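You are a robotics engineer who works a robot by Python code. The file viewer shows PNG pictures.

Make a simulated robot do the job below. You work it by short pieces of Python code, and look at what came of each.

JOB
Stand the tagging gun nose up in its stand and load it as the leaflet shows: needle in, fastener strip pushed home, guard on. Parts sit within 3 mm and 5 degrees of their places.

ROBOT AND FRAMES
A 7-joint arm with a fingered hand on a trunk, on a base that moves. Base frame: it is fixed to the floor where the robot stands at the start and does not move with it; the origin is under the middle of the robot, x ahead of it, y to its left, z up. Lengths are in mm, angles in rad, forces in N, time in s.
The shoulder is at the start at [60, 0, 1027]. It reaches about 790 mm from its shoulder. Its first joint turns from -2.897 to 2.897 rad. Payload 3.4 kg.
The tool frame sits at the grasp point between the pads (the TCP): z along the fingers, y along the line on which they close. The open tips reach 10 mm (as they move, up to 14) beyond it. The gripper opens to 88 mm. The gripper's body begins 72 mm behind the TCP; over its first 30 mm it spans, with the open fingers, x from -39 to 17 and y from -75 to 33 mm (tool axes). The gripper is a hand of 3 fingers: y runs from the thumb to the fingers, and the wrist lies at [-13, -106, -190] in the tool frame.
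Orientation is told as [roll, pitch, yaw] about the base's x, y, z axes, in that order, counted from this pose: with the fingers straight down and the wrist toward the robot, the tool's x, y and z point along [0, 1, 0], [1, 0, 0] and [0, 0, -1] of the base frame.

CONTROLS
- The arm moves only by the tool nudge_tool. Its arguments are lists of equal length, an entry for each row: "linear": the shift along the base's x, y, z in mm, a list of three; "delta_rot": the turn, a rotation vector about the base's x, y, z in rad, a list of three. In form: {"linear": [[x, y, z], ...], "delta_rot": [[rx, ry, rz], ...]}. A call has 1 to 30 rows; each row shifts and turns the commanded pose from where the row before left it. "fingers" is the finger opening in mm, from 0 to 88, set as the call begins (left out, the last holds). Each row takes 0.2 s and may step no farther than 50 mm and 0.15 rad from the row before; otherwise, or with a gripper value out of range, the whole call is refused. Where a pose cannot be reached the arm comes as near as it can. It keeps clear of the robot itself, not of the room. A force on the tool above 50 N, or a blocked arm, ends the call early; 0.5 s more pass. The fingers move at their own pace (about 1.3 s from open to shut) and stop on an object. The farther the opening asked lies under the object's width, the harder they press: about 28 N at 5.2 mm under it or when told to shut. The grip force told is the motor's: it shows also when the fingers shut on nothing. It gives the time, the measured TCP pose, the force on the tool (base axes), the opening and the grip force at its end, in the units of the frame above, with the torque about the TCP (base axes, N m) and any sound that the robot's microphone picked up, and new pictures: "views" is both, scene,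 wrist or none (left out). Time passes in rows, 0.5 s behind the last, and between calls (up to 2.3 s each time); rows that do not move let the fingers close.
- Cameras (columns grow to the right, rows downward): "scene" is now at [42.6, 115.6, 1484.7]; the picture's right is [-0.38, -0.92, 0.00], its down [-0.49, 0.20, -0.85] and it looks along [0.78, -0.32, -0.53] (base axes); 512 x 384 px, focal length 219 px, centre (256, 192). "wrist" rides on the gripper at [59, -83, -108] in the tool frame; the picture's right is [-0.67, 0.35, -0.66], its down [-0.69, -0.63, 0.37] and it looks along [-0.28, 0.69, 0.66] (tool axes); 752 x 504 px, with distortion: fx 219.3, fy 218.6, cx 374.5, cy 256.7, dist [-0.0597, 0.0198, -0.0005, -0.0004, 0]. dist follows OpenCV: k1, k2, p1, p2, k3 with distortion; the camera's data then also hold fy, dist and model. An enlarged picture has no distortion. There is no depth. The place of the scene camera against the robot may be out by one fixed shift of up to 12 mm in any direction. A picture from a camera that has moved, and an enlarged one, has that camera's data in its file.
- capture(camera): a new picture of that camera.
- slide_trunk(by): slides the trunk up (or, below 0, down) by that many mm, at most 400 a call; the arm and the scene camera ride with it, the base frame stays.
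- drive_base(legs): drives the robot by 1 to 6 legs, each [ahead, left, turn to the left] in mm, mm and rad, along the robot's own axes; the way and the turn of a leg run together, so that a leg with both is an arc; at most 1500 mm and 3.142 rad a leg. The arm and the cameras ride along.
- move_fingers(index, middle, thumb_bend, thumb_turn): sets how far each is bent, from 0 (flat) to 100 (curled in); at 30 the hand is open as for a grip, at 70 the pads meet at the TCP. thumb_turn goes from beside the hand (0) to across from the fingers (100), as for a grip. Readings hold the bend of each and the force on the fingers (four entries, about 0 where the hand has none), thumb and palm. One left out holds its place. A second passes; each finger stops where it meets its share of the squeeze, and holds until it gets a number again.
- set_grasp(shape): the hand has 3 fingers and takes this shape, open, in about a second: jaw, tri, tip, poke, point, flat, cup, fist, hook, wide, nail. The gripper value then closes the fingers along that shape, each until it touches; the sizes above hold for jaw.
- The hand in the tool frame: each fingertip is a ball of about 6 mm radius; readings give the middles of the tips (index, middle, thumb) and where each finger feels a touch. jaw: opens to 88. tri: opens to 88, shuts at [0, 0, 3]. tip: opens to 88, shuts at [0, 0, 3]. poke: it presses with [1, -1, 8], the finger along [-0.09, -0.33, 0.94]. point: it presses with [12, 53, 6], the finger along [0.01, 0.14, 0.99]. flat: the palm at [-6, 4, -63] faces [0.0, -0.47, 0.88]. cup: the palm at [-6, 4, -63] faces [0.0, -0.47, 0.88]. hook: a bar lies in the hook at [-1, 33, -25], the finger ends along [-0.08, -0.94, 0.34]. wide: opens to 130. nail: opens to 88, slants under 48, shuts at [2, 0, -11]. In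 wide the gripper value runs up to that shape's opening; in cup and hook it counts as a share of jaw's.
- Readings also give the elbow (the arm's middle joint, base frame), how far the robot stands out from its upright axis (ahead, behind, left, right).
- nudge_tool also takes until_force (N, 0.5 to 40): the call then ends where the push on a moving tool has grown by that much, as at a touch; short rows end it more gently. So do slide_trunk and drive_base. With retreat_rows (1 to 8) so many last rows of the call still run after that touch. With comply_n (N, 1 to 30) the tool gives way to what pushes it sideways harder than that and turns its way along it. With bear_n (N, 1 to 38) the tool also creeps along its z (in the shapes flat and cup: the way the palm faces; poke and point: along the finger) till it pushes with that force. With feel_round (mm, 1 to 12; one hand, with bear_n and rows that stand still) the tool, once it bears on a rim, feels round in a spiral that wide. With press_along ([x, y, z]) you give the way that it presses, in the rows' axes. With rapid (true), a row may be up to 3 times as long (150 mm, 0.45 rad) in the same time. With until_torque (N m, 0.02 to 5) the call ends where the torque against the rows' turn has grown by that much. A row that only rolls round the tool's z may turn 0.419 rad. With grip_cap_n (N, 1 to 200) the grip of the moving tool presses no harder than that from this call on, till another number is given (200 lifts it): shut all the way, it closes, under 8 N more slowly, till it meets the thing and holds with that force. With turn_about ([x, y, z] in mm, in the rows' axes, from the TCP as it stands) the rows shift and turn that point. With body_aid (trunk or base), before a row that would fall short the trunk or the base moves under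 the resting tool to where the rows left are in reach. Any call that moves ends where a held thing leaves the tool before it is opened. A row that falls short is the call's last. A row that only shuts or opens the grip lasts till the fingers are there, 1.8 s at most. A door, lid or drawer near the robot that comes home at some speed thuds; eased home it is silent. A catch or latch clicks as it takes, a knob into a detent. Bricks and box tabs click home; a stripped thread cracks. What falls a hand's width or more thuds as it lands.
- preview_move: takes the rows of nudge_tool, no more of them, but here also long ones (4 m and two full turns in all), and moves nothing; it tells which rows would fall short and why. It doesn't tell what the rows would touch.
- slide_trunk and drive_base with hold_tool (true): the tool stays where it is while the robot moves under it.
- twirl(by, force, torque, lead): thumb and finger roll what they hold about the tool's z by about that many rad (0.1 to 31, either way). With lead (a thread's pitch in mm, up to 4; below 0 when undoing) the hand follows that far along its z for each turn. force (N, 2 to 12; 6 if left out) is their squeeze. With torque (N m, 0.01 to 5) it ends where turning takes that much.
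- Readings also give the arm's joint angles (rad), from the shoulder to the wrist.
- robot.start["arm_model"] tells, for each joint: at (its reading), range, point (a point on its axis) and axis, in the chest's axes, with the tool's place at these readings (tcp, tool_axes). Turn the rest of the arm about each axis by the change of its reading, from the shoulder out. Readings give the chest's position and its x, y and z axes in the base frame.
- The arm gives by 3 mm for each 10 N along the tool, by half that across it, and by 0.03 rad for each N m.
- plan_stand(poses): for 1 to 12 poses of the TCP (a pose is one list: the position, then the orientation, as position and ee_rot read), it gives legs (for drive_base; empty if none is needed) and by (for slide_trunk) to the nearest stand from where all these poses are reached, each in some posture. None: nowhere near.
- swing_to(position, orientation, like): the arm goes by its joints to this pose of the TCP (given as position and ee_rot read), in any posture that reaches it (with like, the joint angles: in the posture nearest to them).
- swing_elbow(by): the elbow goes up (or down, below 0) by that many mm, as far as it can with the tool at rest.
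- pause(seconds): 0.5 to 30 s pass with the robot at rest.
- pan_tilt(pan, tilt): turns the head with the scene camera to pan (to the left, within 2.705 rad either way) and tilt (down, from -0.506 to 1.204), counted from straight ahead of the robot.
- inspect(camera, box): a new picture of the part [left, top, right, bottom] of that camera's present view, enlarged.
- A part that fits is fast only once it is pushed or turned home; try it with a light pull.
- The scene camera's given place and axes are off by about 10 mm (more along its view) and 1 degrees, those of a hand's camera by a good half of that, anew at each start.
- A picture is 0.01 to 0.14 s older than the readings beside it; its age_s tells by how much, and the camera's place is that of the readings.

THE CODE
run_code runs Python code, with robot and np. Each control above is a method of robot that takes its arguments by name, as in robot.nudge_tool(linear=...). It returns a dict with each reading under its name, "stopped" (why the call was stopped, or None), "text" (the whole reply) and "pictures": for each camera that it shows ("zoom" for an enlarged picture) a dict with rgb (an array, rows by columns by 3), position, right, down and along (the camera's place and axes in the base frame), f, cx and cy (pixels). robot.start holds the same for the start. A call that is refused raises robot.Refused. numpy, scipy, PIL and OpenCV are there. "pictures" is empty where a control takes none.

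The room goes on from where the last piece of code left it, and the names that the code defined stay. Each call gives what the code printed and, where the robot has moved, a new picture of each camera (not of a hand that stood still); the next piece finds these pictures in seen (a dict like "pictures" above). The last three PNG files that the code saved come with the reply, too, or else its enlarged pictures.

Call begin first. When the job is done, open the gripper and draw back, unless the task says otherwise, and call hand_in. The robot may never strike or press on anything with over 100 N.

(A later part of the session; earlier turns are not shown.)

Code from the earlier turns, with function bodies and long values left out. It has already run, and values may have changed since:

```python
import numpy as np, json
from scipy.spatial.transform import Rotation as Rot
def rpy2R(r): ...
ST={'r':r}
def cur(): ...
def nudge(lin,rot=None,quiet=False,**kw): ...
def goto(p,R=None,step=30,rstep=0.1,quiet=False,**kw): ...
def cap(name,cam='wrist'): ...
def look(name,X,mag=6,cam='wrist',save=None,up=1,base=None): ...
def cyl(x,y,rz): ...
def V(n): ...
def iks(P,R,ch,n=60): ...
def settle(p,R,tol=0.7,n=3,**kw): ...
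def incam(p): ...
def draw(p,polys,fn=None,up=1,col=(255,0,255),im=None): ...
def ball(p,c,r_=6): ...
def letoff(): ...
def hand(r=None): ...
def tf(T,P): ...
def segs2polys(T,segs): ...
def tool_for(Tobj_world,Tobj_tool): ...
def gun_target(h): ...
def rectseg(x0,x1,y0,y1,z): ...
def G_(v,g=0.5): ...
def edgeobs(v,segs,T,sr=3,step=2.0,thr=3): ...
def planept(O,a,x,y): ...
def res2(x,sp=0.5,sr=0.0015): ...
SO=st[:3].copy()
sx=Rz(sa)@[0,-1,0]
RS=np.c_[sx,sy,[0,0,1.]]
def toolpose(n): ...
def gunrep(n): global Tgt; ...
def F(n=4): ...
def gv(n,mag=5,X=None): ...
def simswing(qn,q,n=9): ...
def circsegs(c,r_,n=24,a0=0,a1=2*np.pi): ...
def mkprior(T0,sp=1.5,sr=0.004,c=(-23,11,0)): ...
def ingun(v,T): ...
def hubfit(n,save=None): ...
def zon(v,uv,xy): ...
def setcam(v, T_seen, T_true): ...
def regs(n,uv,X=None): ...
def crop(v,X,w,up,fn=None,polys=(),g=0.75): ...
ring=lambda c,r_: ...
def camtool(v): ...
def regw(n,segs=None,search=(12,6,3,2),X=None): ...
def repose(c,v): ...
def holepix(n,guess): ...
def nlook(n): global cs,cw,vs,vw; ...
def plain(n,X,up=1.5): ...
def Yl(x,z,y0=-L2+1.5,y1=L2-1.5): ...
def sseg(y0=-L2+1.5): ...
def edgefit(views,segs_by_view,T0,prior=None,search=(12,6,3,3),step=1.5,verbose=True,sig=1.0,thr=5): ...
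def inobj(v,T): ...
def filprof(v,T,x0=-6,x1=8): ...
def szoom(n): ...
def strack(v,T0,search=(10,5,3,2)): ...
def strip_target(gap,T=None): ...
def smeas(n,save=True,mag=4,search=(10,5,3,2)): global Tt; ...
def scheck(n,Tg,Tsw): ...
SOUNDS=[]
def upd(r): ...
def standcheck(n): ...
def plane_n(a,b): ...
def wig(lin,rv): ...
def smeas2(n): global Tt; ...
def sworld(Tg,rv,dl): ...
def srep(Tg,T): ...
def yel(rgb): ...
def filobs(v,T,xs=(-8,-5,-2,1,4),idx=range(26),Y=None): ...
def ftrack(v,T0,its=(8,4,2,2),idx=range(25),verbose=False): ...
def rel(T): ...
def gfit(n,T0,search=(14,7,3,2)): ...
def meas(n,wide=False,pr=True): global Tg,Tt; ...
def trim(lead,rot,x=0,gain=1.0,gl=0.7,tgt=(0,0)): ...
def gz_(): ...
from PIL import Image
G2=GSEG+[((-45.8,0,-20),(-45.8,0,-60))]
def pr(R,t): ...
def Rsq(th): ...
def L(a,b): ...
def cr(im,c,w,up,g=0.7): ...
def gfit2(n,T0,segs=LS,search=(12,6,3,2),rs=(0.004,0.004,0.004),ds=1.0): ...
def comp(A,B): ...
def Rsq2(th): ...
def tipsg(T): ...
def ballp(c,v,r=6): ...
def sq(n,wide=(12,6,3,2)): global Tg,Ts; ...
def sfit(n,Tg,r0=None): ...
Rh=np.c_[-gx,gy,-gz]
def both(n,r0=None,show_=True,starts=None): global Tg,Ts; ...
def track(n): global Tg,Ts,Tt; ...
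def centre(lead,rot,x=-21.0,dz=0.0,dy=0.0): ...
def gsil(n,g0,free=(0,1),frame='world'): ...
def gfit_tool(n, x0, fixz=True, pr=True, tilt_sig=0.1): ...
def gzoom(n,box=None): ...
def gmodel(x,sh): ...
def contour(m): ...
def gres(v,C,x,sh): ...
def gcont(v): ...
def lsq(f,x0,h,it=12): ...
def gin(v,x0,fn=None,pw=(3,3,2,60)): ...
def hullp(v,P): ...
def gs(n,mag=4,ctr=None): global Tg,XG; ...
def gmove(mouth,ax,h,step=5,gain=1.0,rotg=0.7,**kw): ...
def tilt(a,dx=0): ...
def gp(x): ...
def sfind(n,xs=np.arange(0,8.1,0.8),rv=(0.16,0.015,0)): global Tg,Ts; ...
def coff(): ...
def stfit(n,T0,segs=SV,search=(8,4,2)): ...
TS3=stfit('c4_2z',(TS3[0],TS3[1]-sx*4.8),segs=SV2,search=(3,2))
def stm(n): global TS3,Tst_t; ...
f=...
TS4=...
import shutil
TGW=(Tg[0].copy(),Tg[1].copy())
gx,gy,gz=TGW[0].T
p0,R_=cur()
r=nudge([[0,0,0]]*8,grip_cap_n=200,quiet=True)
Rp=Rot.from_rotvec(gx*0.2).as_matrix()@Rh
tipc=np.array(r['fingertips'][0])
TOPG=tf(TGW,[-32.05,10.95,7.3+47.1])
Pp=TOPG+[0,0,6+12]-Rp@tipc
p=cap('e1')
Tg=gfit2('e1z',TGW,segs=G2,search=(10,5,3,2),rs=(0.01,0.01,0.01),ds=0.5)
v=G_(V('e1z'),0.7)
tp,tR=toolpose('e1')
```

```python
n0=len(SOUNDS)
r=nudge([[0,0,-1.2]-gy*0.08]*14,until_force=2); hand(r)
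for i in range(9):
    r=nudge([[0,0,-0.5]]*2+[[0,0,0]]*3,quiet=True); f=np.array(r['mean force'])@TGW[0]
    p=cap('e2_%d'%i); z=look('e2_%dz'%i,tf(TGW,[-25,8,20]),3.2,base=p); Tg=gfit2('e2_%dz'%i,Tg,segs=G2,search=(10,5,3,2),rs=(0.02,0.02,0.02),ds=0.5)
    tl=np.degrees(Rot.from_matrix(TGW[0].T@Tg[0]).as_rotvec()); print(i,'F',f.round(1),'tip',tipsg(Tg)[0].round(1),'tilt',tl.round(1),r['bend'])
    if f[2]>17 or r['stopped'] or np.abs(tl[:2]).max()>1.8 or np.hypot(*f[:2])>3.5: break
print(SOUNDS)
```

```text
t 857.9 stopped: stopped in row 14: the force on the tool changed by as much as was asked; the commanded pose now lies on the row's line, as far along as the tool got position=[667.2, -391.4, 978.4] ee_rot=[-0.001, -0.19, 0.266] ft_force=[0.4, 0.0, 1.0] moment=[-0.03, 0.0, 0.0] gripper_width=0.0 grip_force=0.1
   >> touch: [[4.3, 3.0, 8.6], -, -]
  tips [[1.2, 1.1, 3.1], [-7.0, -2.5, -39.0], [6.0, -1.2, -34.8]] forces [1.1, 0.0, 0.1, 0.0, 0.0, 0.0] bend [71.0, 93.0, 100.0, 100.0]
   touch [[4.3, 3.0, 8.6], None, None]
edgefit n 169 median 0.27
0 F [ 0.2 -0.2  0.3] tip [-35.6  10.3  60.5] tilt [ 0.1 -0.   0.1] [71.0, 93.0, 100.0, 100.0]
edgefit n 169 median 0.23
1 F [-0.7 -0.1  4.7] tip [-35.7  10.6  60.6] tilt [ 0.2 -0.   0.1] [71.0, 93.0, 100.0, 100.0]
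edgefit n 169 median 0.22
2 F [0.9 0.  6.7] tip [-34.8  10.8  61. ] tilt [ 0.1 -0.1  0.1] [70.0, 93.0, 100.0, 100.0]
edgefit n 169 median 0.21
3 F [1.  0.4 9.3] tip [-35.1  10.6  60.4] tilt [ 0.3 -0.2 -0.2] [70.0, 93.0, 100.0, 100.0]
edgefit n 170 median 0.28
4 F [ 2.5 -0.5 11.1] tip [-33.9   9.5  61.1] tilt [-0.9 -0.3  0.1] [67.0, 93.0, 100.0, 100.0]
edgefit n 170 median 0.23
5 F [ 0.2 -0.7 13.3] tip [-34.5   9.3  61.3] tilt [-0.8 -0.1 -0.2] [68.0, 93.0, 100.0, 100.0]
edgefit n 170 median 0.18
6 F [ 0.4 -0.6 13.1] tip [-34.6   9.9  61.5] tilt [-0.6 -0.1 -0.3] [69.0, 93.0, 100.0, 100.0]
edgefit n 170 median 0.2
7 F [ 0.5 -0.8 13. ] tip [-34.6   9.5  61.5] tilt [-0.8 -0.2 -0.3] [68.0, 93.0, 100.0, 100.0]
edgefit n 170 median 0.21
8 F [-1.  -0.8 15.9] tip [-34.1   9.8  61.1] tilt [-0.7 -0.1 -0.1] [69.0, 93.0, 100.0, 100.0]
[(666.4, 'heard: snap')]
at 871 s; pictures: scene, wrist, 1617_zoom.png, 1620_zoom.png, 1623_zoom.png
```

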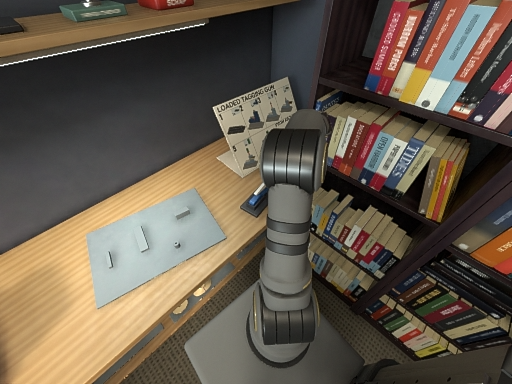

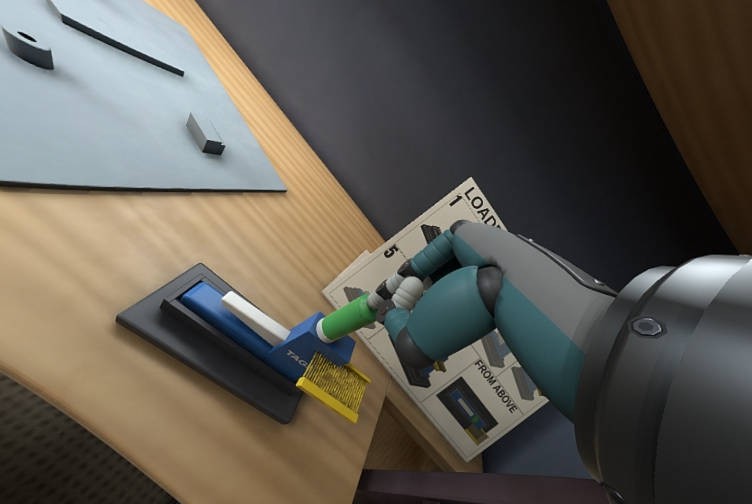

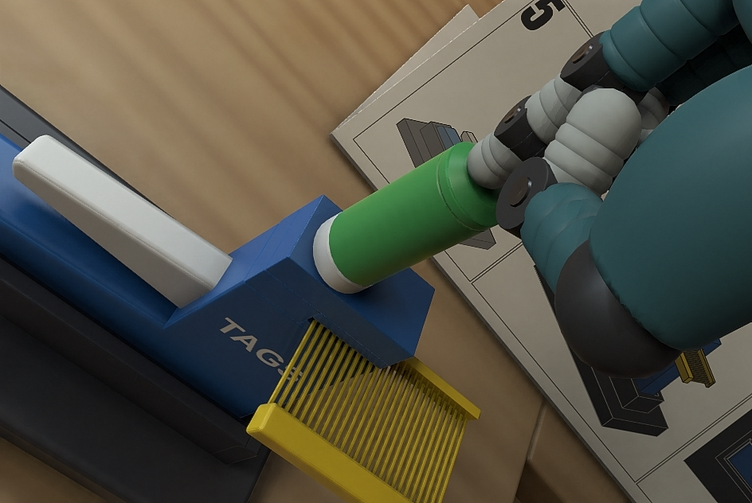

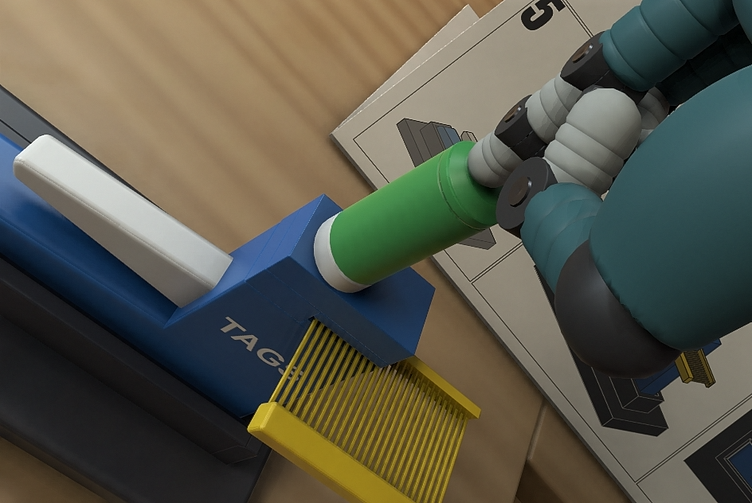

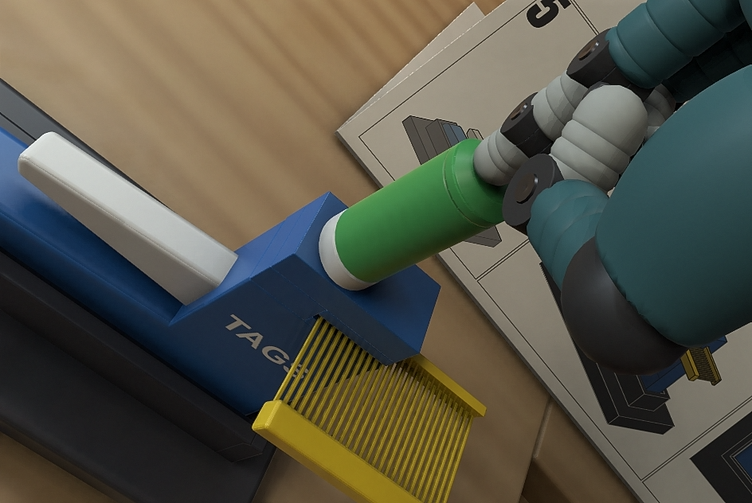

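```python
r=nudge([[0,0,0.7]]*16+[[0,0,4]]*8+[[0,0,0]]*2); hand(r)
p0,R_=cur(); goto(tf(TGW,[32,-10,115]),Rh,step=15,quiet=True)
r=robot.set_grasp(shape='tri'); upd(r); r=nudge([[0,0,0]]*4,fingers=62,quiet=True)
goto(tf(TGW,[32,-10,15]),Rh,step=12,until_force=2)
Tg=TGW; lead,rot=sfind('e3',xs=(0,0.5,1,1.5,2,3)); print(coff())
```

```text
t 875.9 stopped: None position=[667.3, -390.9, 1013.4] ee_rot=[-0.002, -0.192, 0.268] ft_force=[0.2, -0.5, -0.4] moment=[-0.03, -0.01, -0.02] gripper_width=0.0 grip_force=0.0
  tips [[3.5, 0.9, 2.3], [-7.0, -2.5, -39.0], [5.0, -1.4, -33.0]] forces [0.1, 0.0, 0.0, 0.0, 0.0, 0.0] bend [71.0, 93.0, 100.0, 100.0]
t 884.6 stopped: None position=[661.7, -459.9, 930.0] ee_rot=[-0.004, 0.006, 0.262] ft_force=[0.8, 0.6, 0.0] moment=[0.04, 0.0, -0.01] gripper_width=60.4 grip_force=0.0 joint angles=[0.723, 0.705, -0.405, 1.304, 0.972, 1.164, -1.682] elbow=[432.6, -227.2, 1206.7]
edgefit n 171 median 0.2
 gun [ 1.485 -0.141 -0.411] [ 0.132 -0.019  0.164] | lead [-25.882  -0.067   0.72 ] rot [10.037  1.185  0.231] [217, 217, 217, 202, 202, 202]
[-0.051  0.384 -2.936]
at 885 s; pictures: scene, wrist, a.png
```

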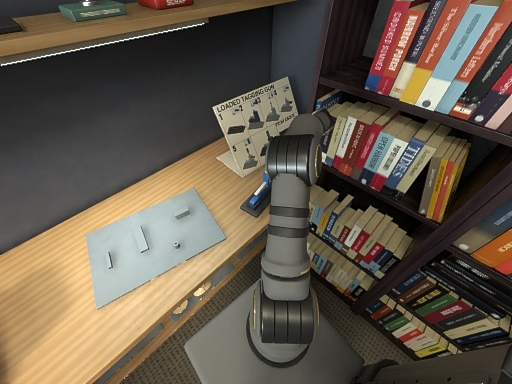

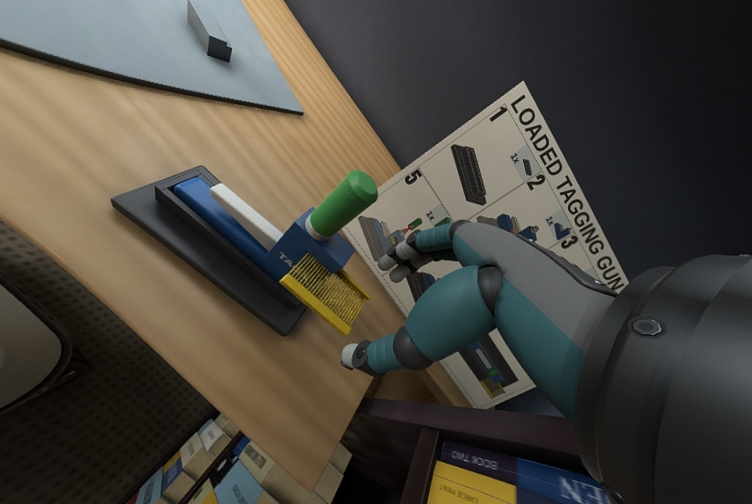

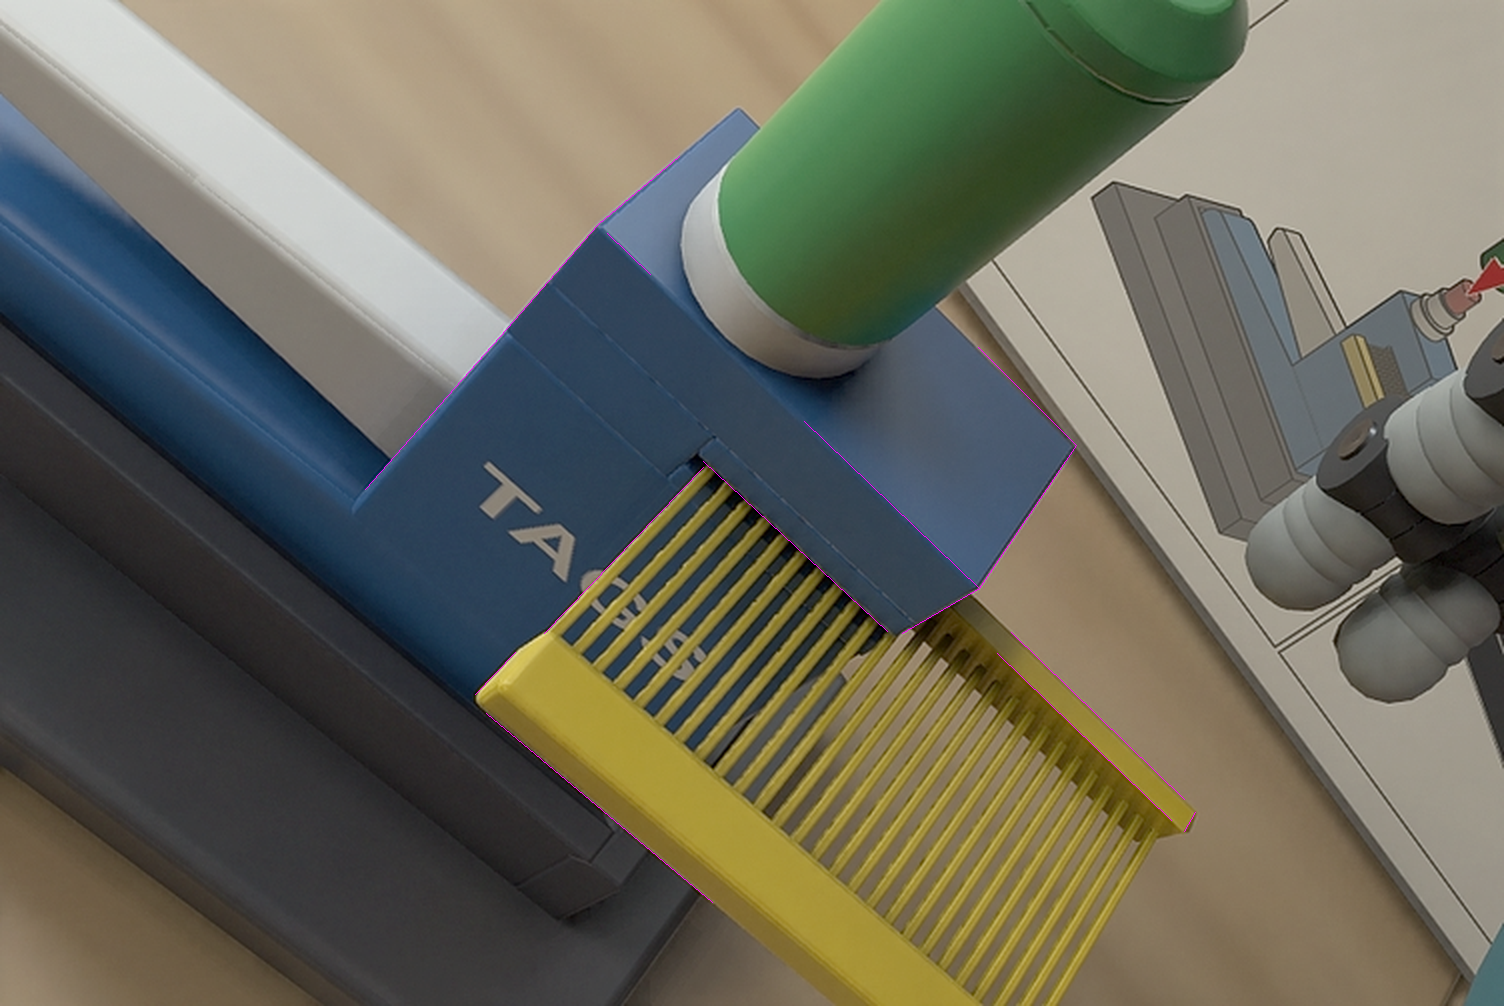

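```python
p0,R_=cur(); goto(p0+[0,0,115],Rh,step=20,quiet=True)
goto([600,-230,1060],rpy2R([0,0,0.1]),step=25,quiet=True); goto([600,-90,1050],rpy2R([0,0,0.0]),step=25,quiet=True)
r=robot.set_grasp(shape='jaw'); upd(r); r=nudge([[0,0,0]]*3,fingers=88)
r=robot.pause(seconds=5); upd(r); print(SOUNDS)
z=look('fin_s',tf(TGW,[-45,5,-30]),6,cam='scene',save='a.png',up=2.5)
v=robot.capture(camera='scene')['pictures']['scene']; Image.fromarray(v['rgb']).resize((1280,960),Image.LANCZOS).save('b.png')
```

```text
t 892.8 stopped: None position=[600.1, -92.5, 1049.0] ee_rot=[-0.003, -0.001, 0.0] ft_force=[-0.1, -0.3, 0.2] moment=[-0.01, -0.01, 0.01] gripper_width=83.2 grip_force=0.1
[(666.4, 'heard: snap')]
at 898 s; pictures: scene, wrist, a.png, b.png
```

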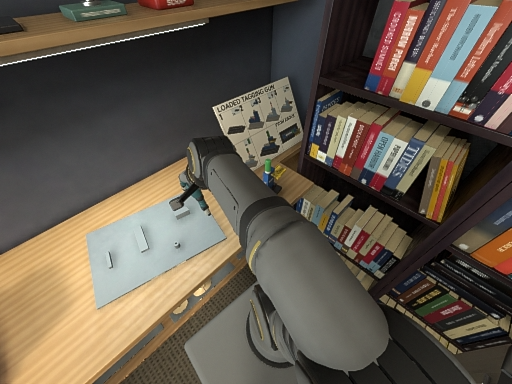

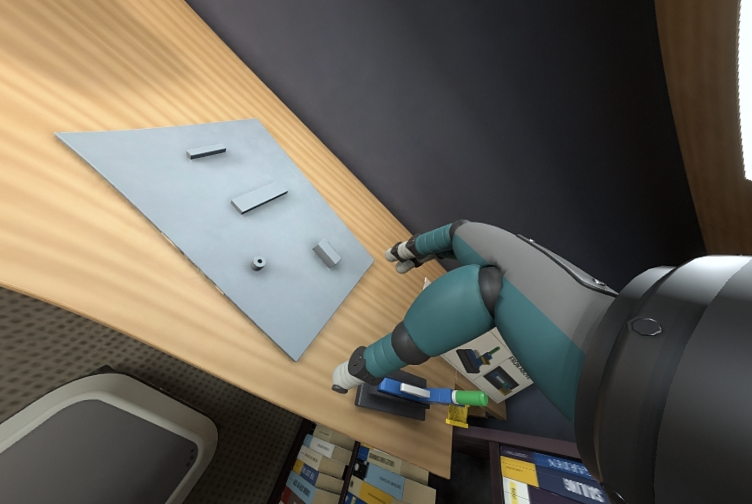

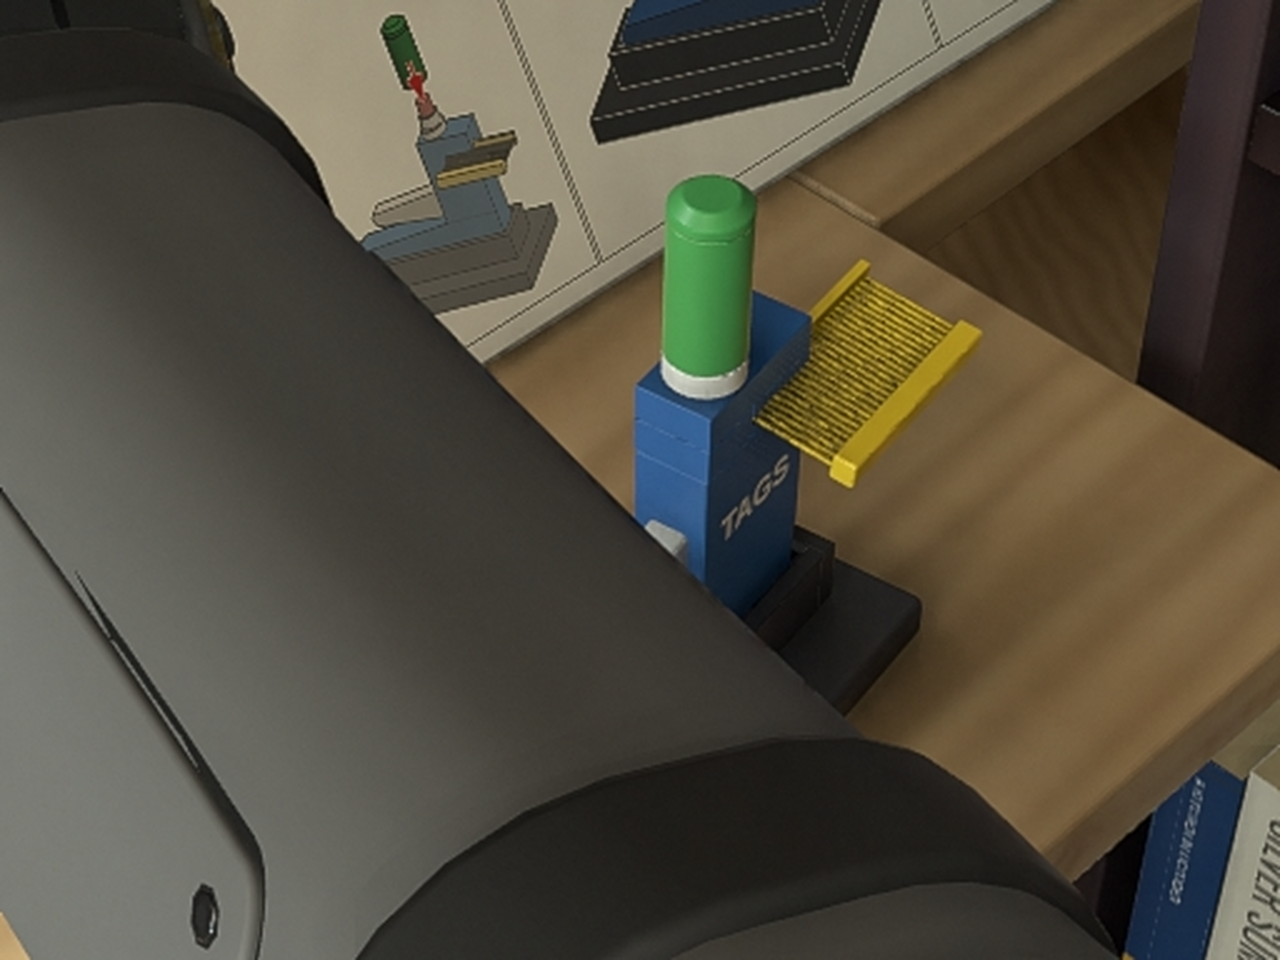

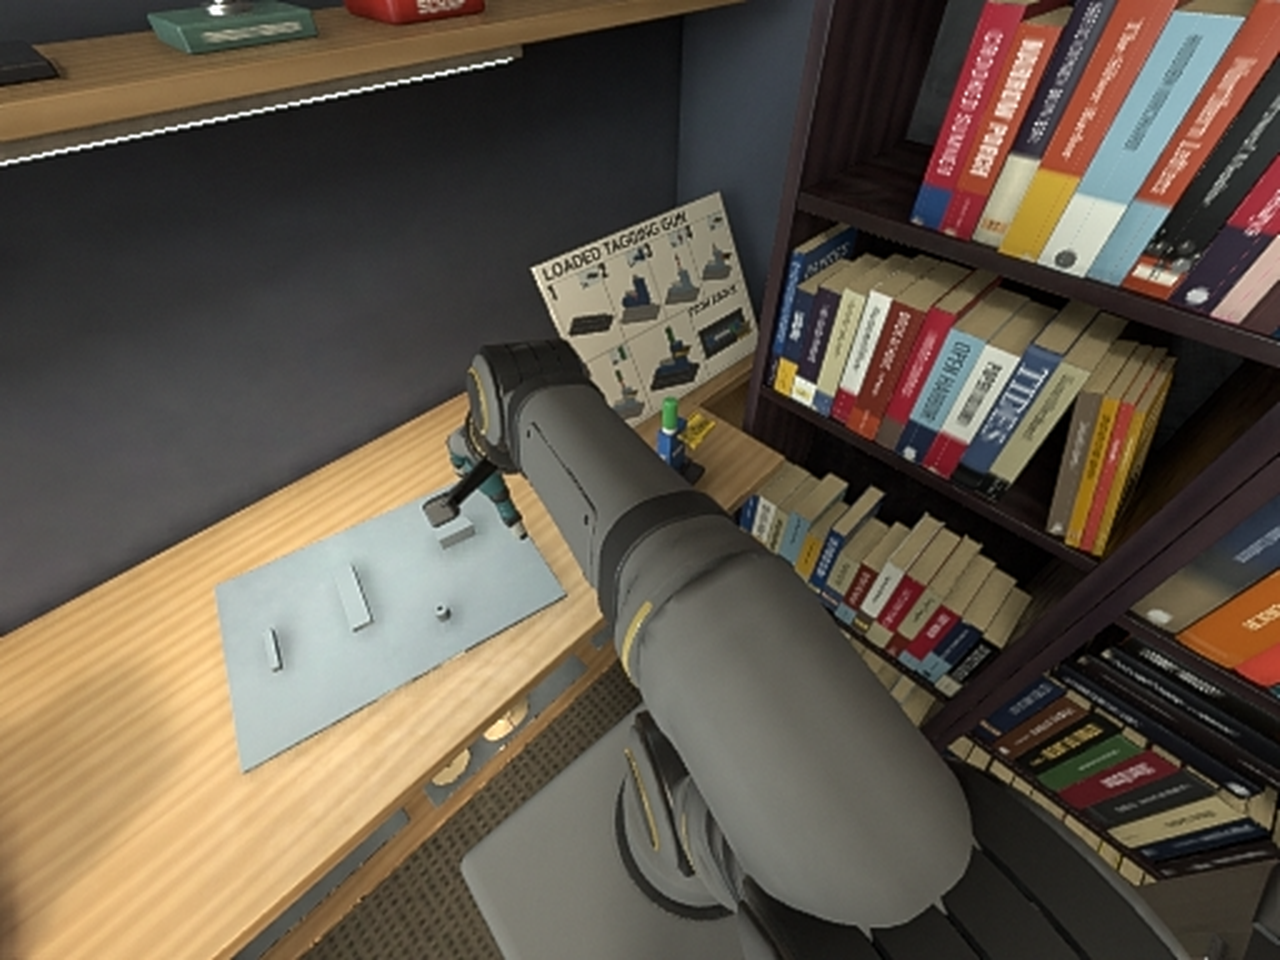

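```python
r = robot.pause(seconds=1.0)
print(r["text"][:900])
from PIL import Image
a = robot.capture(camera="scene")["pictures"]["scene"]
b = robot.capture(camera="wrist")["pictures"]["wrist"]
Image.fromarray(a["rgb"]).resize((1024,768), Image.LANCZOS).save("last_scene.png")
Image.fromarray(b["rgb"]).save("last_wrist.png")
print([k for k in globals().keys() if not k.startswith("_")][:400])
```

```text
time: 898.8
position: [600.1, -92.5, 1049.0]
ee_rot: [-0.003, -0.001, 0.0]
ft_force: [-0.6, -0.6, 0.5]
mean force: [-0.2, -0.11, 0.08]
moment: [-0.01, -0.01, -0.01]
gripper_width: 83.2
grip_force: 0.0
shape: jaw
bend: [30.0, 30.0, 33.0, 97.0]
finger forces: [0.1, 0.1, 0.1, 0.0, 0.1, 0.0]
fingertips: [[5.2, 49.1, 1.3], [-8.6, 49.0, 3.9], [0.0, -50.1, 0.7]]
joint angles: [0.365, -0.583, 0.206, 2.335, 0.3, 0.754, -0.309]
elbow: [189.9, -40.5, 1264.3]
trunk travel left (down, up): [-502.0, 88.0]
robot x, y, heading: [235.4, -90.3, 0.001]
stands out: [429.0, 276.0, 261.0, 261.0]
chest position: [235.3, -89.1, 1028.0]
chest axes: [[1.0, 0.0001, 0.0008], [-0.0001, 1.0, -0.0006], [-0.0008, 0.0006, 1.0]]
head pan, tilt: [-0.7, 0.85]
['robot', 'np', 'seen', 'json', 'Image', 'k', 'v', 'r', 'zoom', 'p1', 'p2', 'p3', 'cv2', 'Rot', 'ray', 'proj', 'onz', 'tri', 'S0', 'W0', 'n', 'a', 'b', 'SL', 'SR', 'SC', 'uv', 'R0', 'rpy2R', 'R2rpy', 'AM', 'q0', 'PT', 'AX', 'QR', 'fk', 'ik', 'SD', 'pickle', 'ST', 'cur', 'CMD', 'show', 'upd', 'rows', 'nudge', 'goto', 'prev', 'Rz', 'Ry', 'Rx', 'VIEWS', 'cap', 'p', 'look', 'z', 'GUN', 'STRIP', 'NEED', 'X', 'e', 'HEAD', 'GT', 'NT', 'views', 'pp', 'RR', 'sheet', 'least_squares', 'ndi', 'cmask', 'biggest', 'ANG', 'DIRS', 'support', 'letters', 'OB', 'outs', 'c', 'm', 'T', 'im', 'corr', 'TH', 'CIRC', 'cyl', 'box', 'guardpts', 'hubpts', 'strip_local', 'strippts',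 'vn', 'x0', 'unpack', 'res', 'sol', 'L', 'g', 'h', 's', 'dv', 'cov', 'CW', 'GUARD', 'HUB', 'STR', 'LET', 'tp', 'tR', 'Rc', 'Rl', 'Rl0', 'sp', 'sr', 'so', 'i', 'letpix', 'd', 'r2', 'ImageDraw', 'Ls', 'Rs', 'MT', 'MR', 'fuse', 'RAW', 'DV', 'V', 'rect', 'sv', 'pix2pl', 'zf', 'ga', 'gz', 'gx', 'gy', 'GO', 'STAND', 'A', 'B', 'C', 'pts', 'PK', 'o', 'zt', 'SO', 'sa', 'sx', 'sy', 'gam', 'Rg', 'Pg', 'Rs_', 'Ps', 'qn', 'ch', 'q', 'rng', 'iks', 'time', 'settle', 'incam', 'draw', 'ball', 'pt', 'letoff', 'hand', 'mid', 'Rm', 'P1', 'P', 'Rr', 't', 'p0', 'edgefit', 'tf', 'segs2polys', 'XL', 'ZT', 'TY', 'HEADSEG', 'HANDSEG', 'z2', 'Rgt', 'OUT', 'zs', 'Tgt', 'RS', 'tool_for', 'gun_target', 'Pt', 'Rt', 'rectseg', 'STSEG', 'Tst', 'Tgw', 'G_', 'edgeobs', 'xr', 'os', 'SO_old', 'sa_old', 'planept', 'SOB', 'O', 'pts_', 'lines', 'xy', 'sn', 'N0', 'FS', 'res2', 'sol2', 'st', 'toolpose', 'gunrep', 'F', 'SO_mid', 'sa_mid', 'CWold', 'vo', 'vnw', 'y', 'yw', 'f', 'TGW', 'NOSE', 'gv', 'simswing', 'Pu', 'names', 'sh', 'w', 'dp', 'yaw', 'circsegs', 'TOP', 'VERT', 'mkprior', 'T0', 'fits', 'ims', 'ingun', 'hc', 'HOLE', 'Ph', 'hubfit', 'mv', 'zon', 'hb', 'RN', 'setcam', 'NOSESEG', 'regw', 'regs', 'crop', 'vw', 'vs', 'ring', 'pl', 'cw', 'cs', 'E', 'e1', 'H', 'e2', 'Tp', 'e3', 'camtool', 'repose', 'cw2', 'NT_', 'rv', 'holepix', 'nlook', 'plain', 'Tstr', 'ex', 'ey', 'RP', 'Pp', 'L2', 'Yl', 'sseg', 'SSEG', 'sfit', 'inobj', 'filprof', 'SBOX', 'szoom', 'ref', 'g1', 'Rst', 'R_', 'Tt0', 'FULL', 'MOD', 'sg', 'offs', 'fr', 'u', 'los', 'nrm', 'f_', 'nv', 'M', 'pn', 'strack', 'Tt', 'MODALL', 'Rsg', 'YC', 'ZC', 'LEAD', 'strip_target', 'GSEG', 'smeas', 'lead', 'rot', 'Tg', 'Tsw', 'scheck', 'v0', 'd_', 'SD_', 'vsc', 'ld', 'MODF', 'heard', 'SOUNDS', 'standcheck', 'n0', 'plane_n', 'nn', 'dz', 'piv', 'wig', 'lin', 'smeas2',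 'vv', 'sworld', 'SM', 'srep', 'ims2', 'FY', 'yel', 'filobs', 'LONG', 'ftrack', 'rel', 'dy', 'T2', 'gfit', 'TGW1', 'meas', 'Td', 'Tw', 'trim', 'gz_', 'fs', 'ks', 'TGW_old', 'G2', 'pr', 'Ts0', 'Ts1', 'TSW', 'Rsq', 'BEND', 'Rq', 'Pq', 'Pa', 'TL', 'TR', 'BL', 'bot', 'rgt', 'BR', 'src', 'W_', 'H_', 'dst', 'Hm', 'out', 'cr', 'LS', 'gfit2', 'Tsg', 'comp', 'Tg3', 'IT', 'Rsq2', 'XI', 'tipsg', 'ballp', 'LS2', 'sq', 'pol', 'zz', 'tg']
at 899 s; pictures: scene, wrist, last_scene.png, last_wrist.png
```

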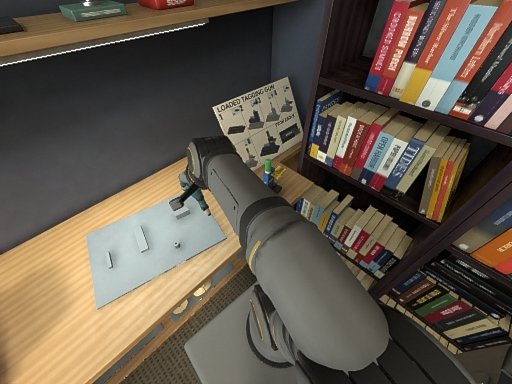

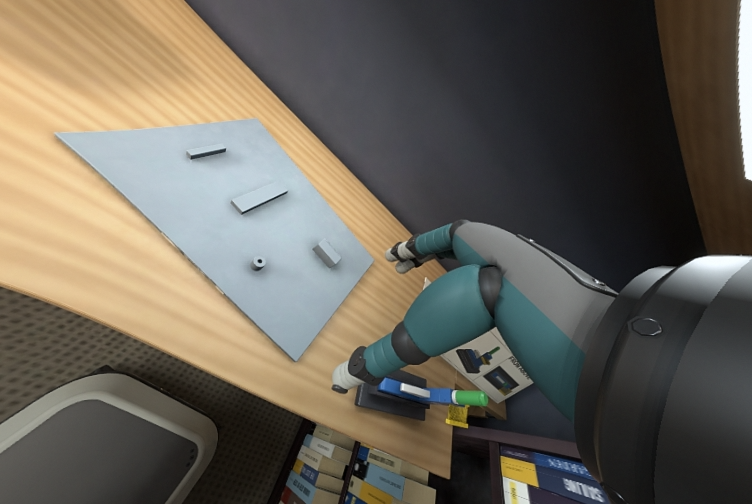

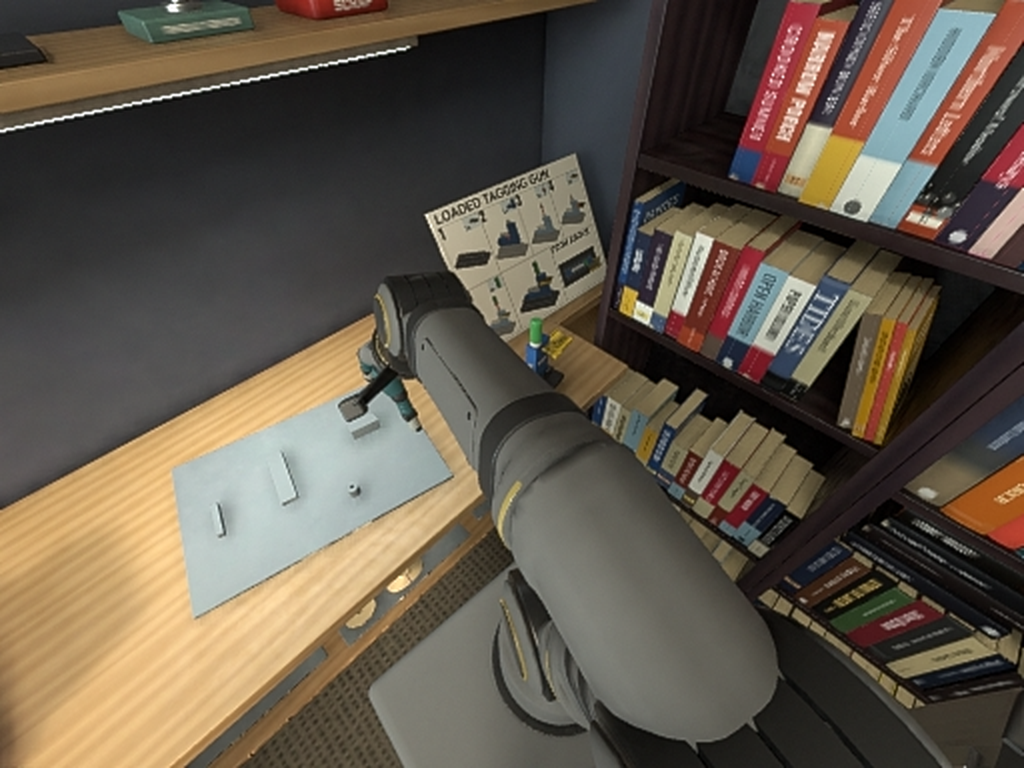

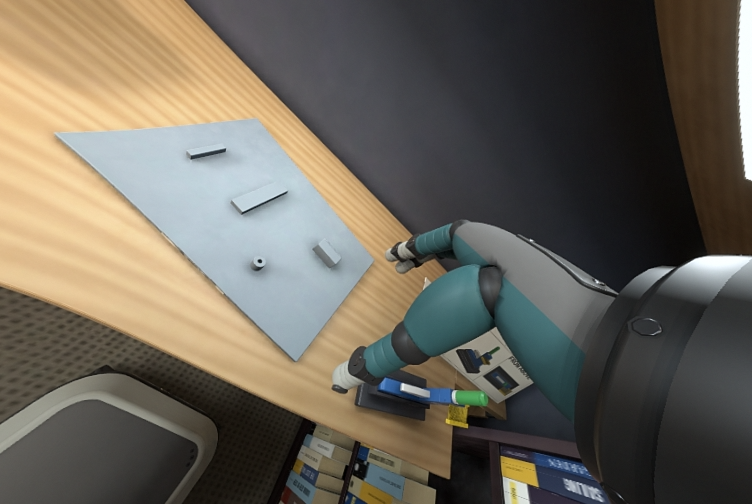

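Request:
hand_in()

```text
Handed in.
```

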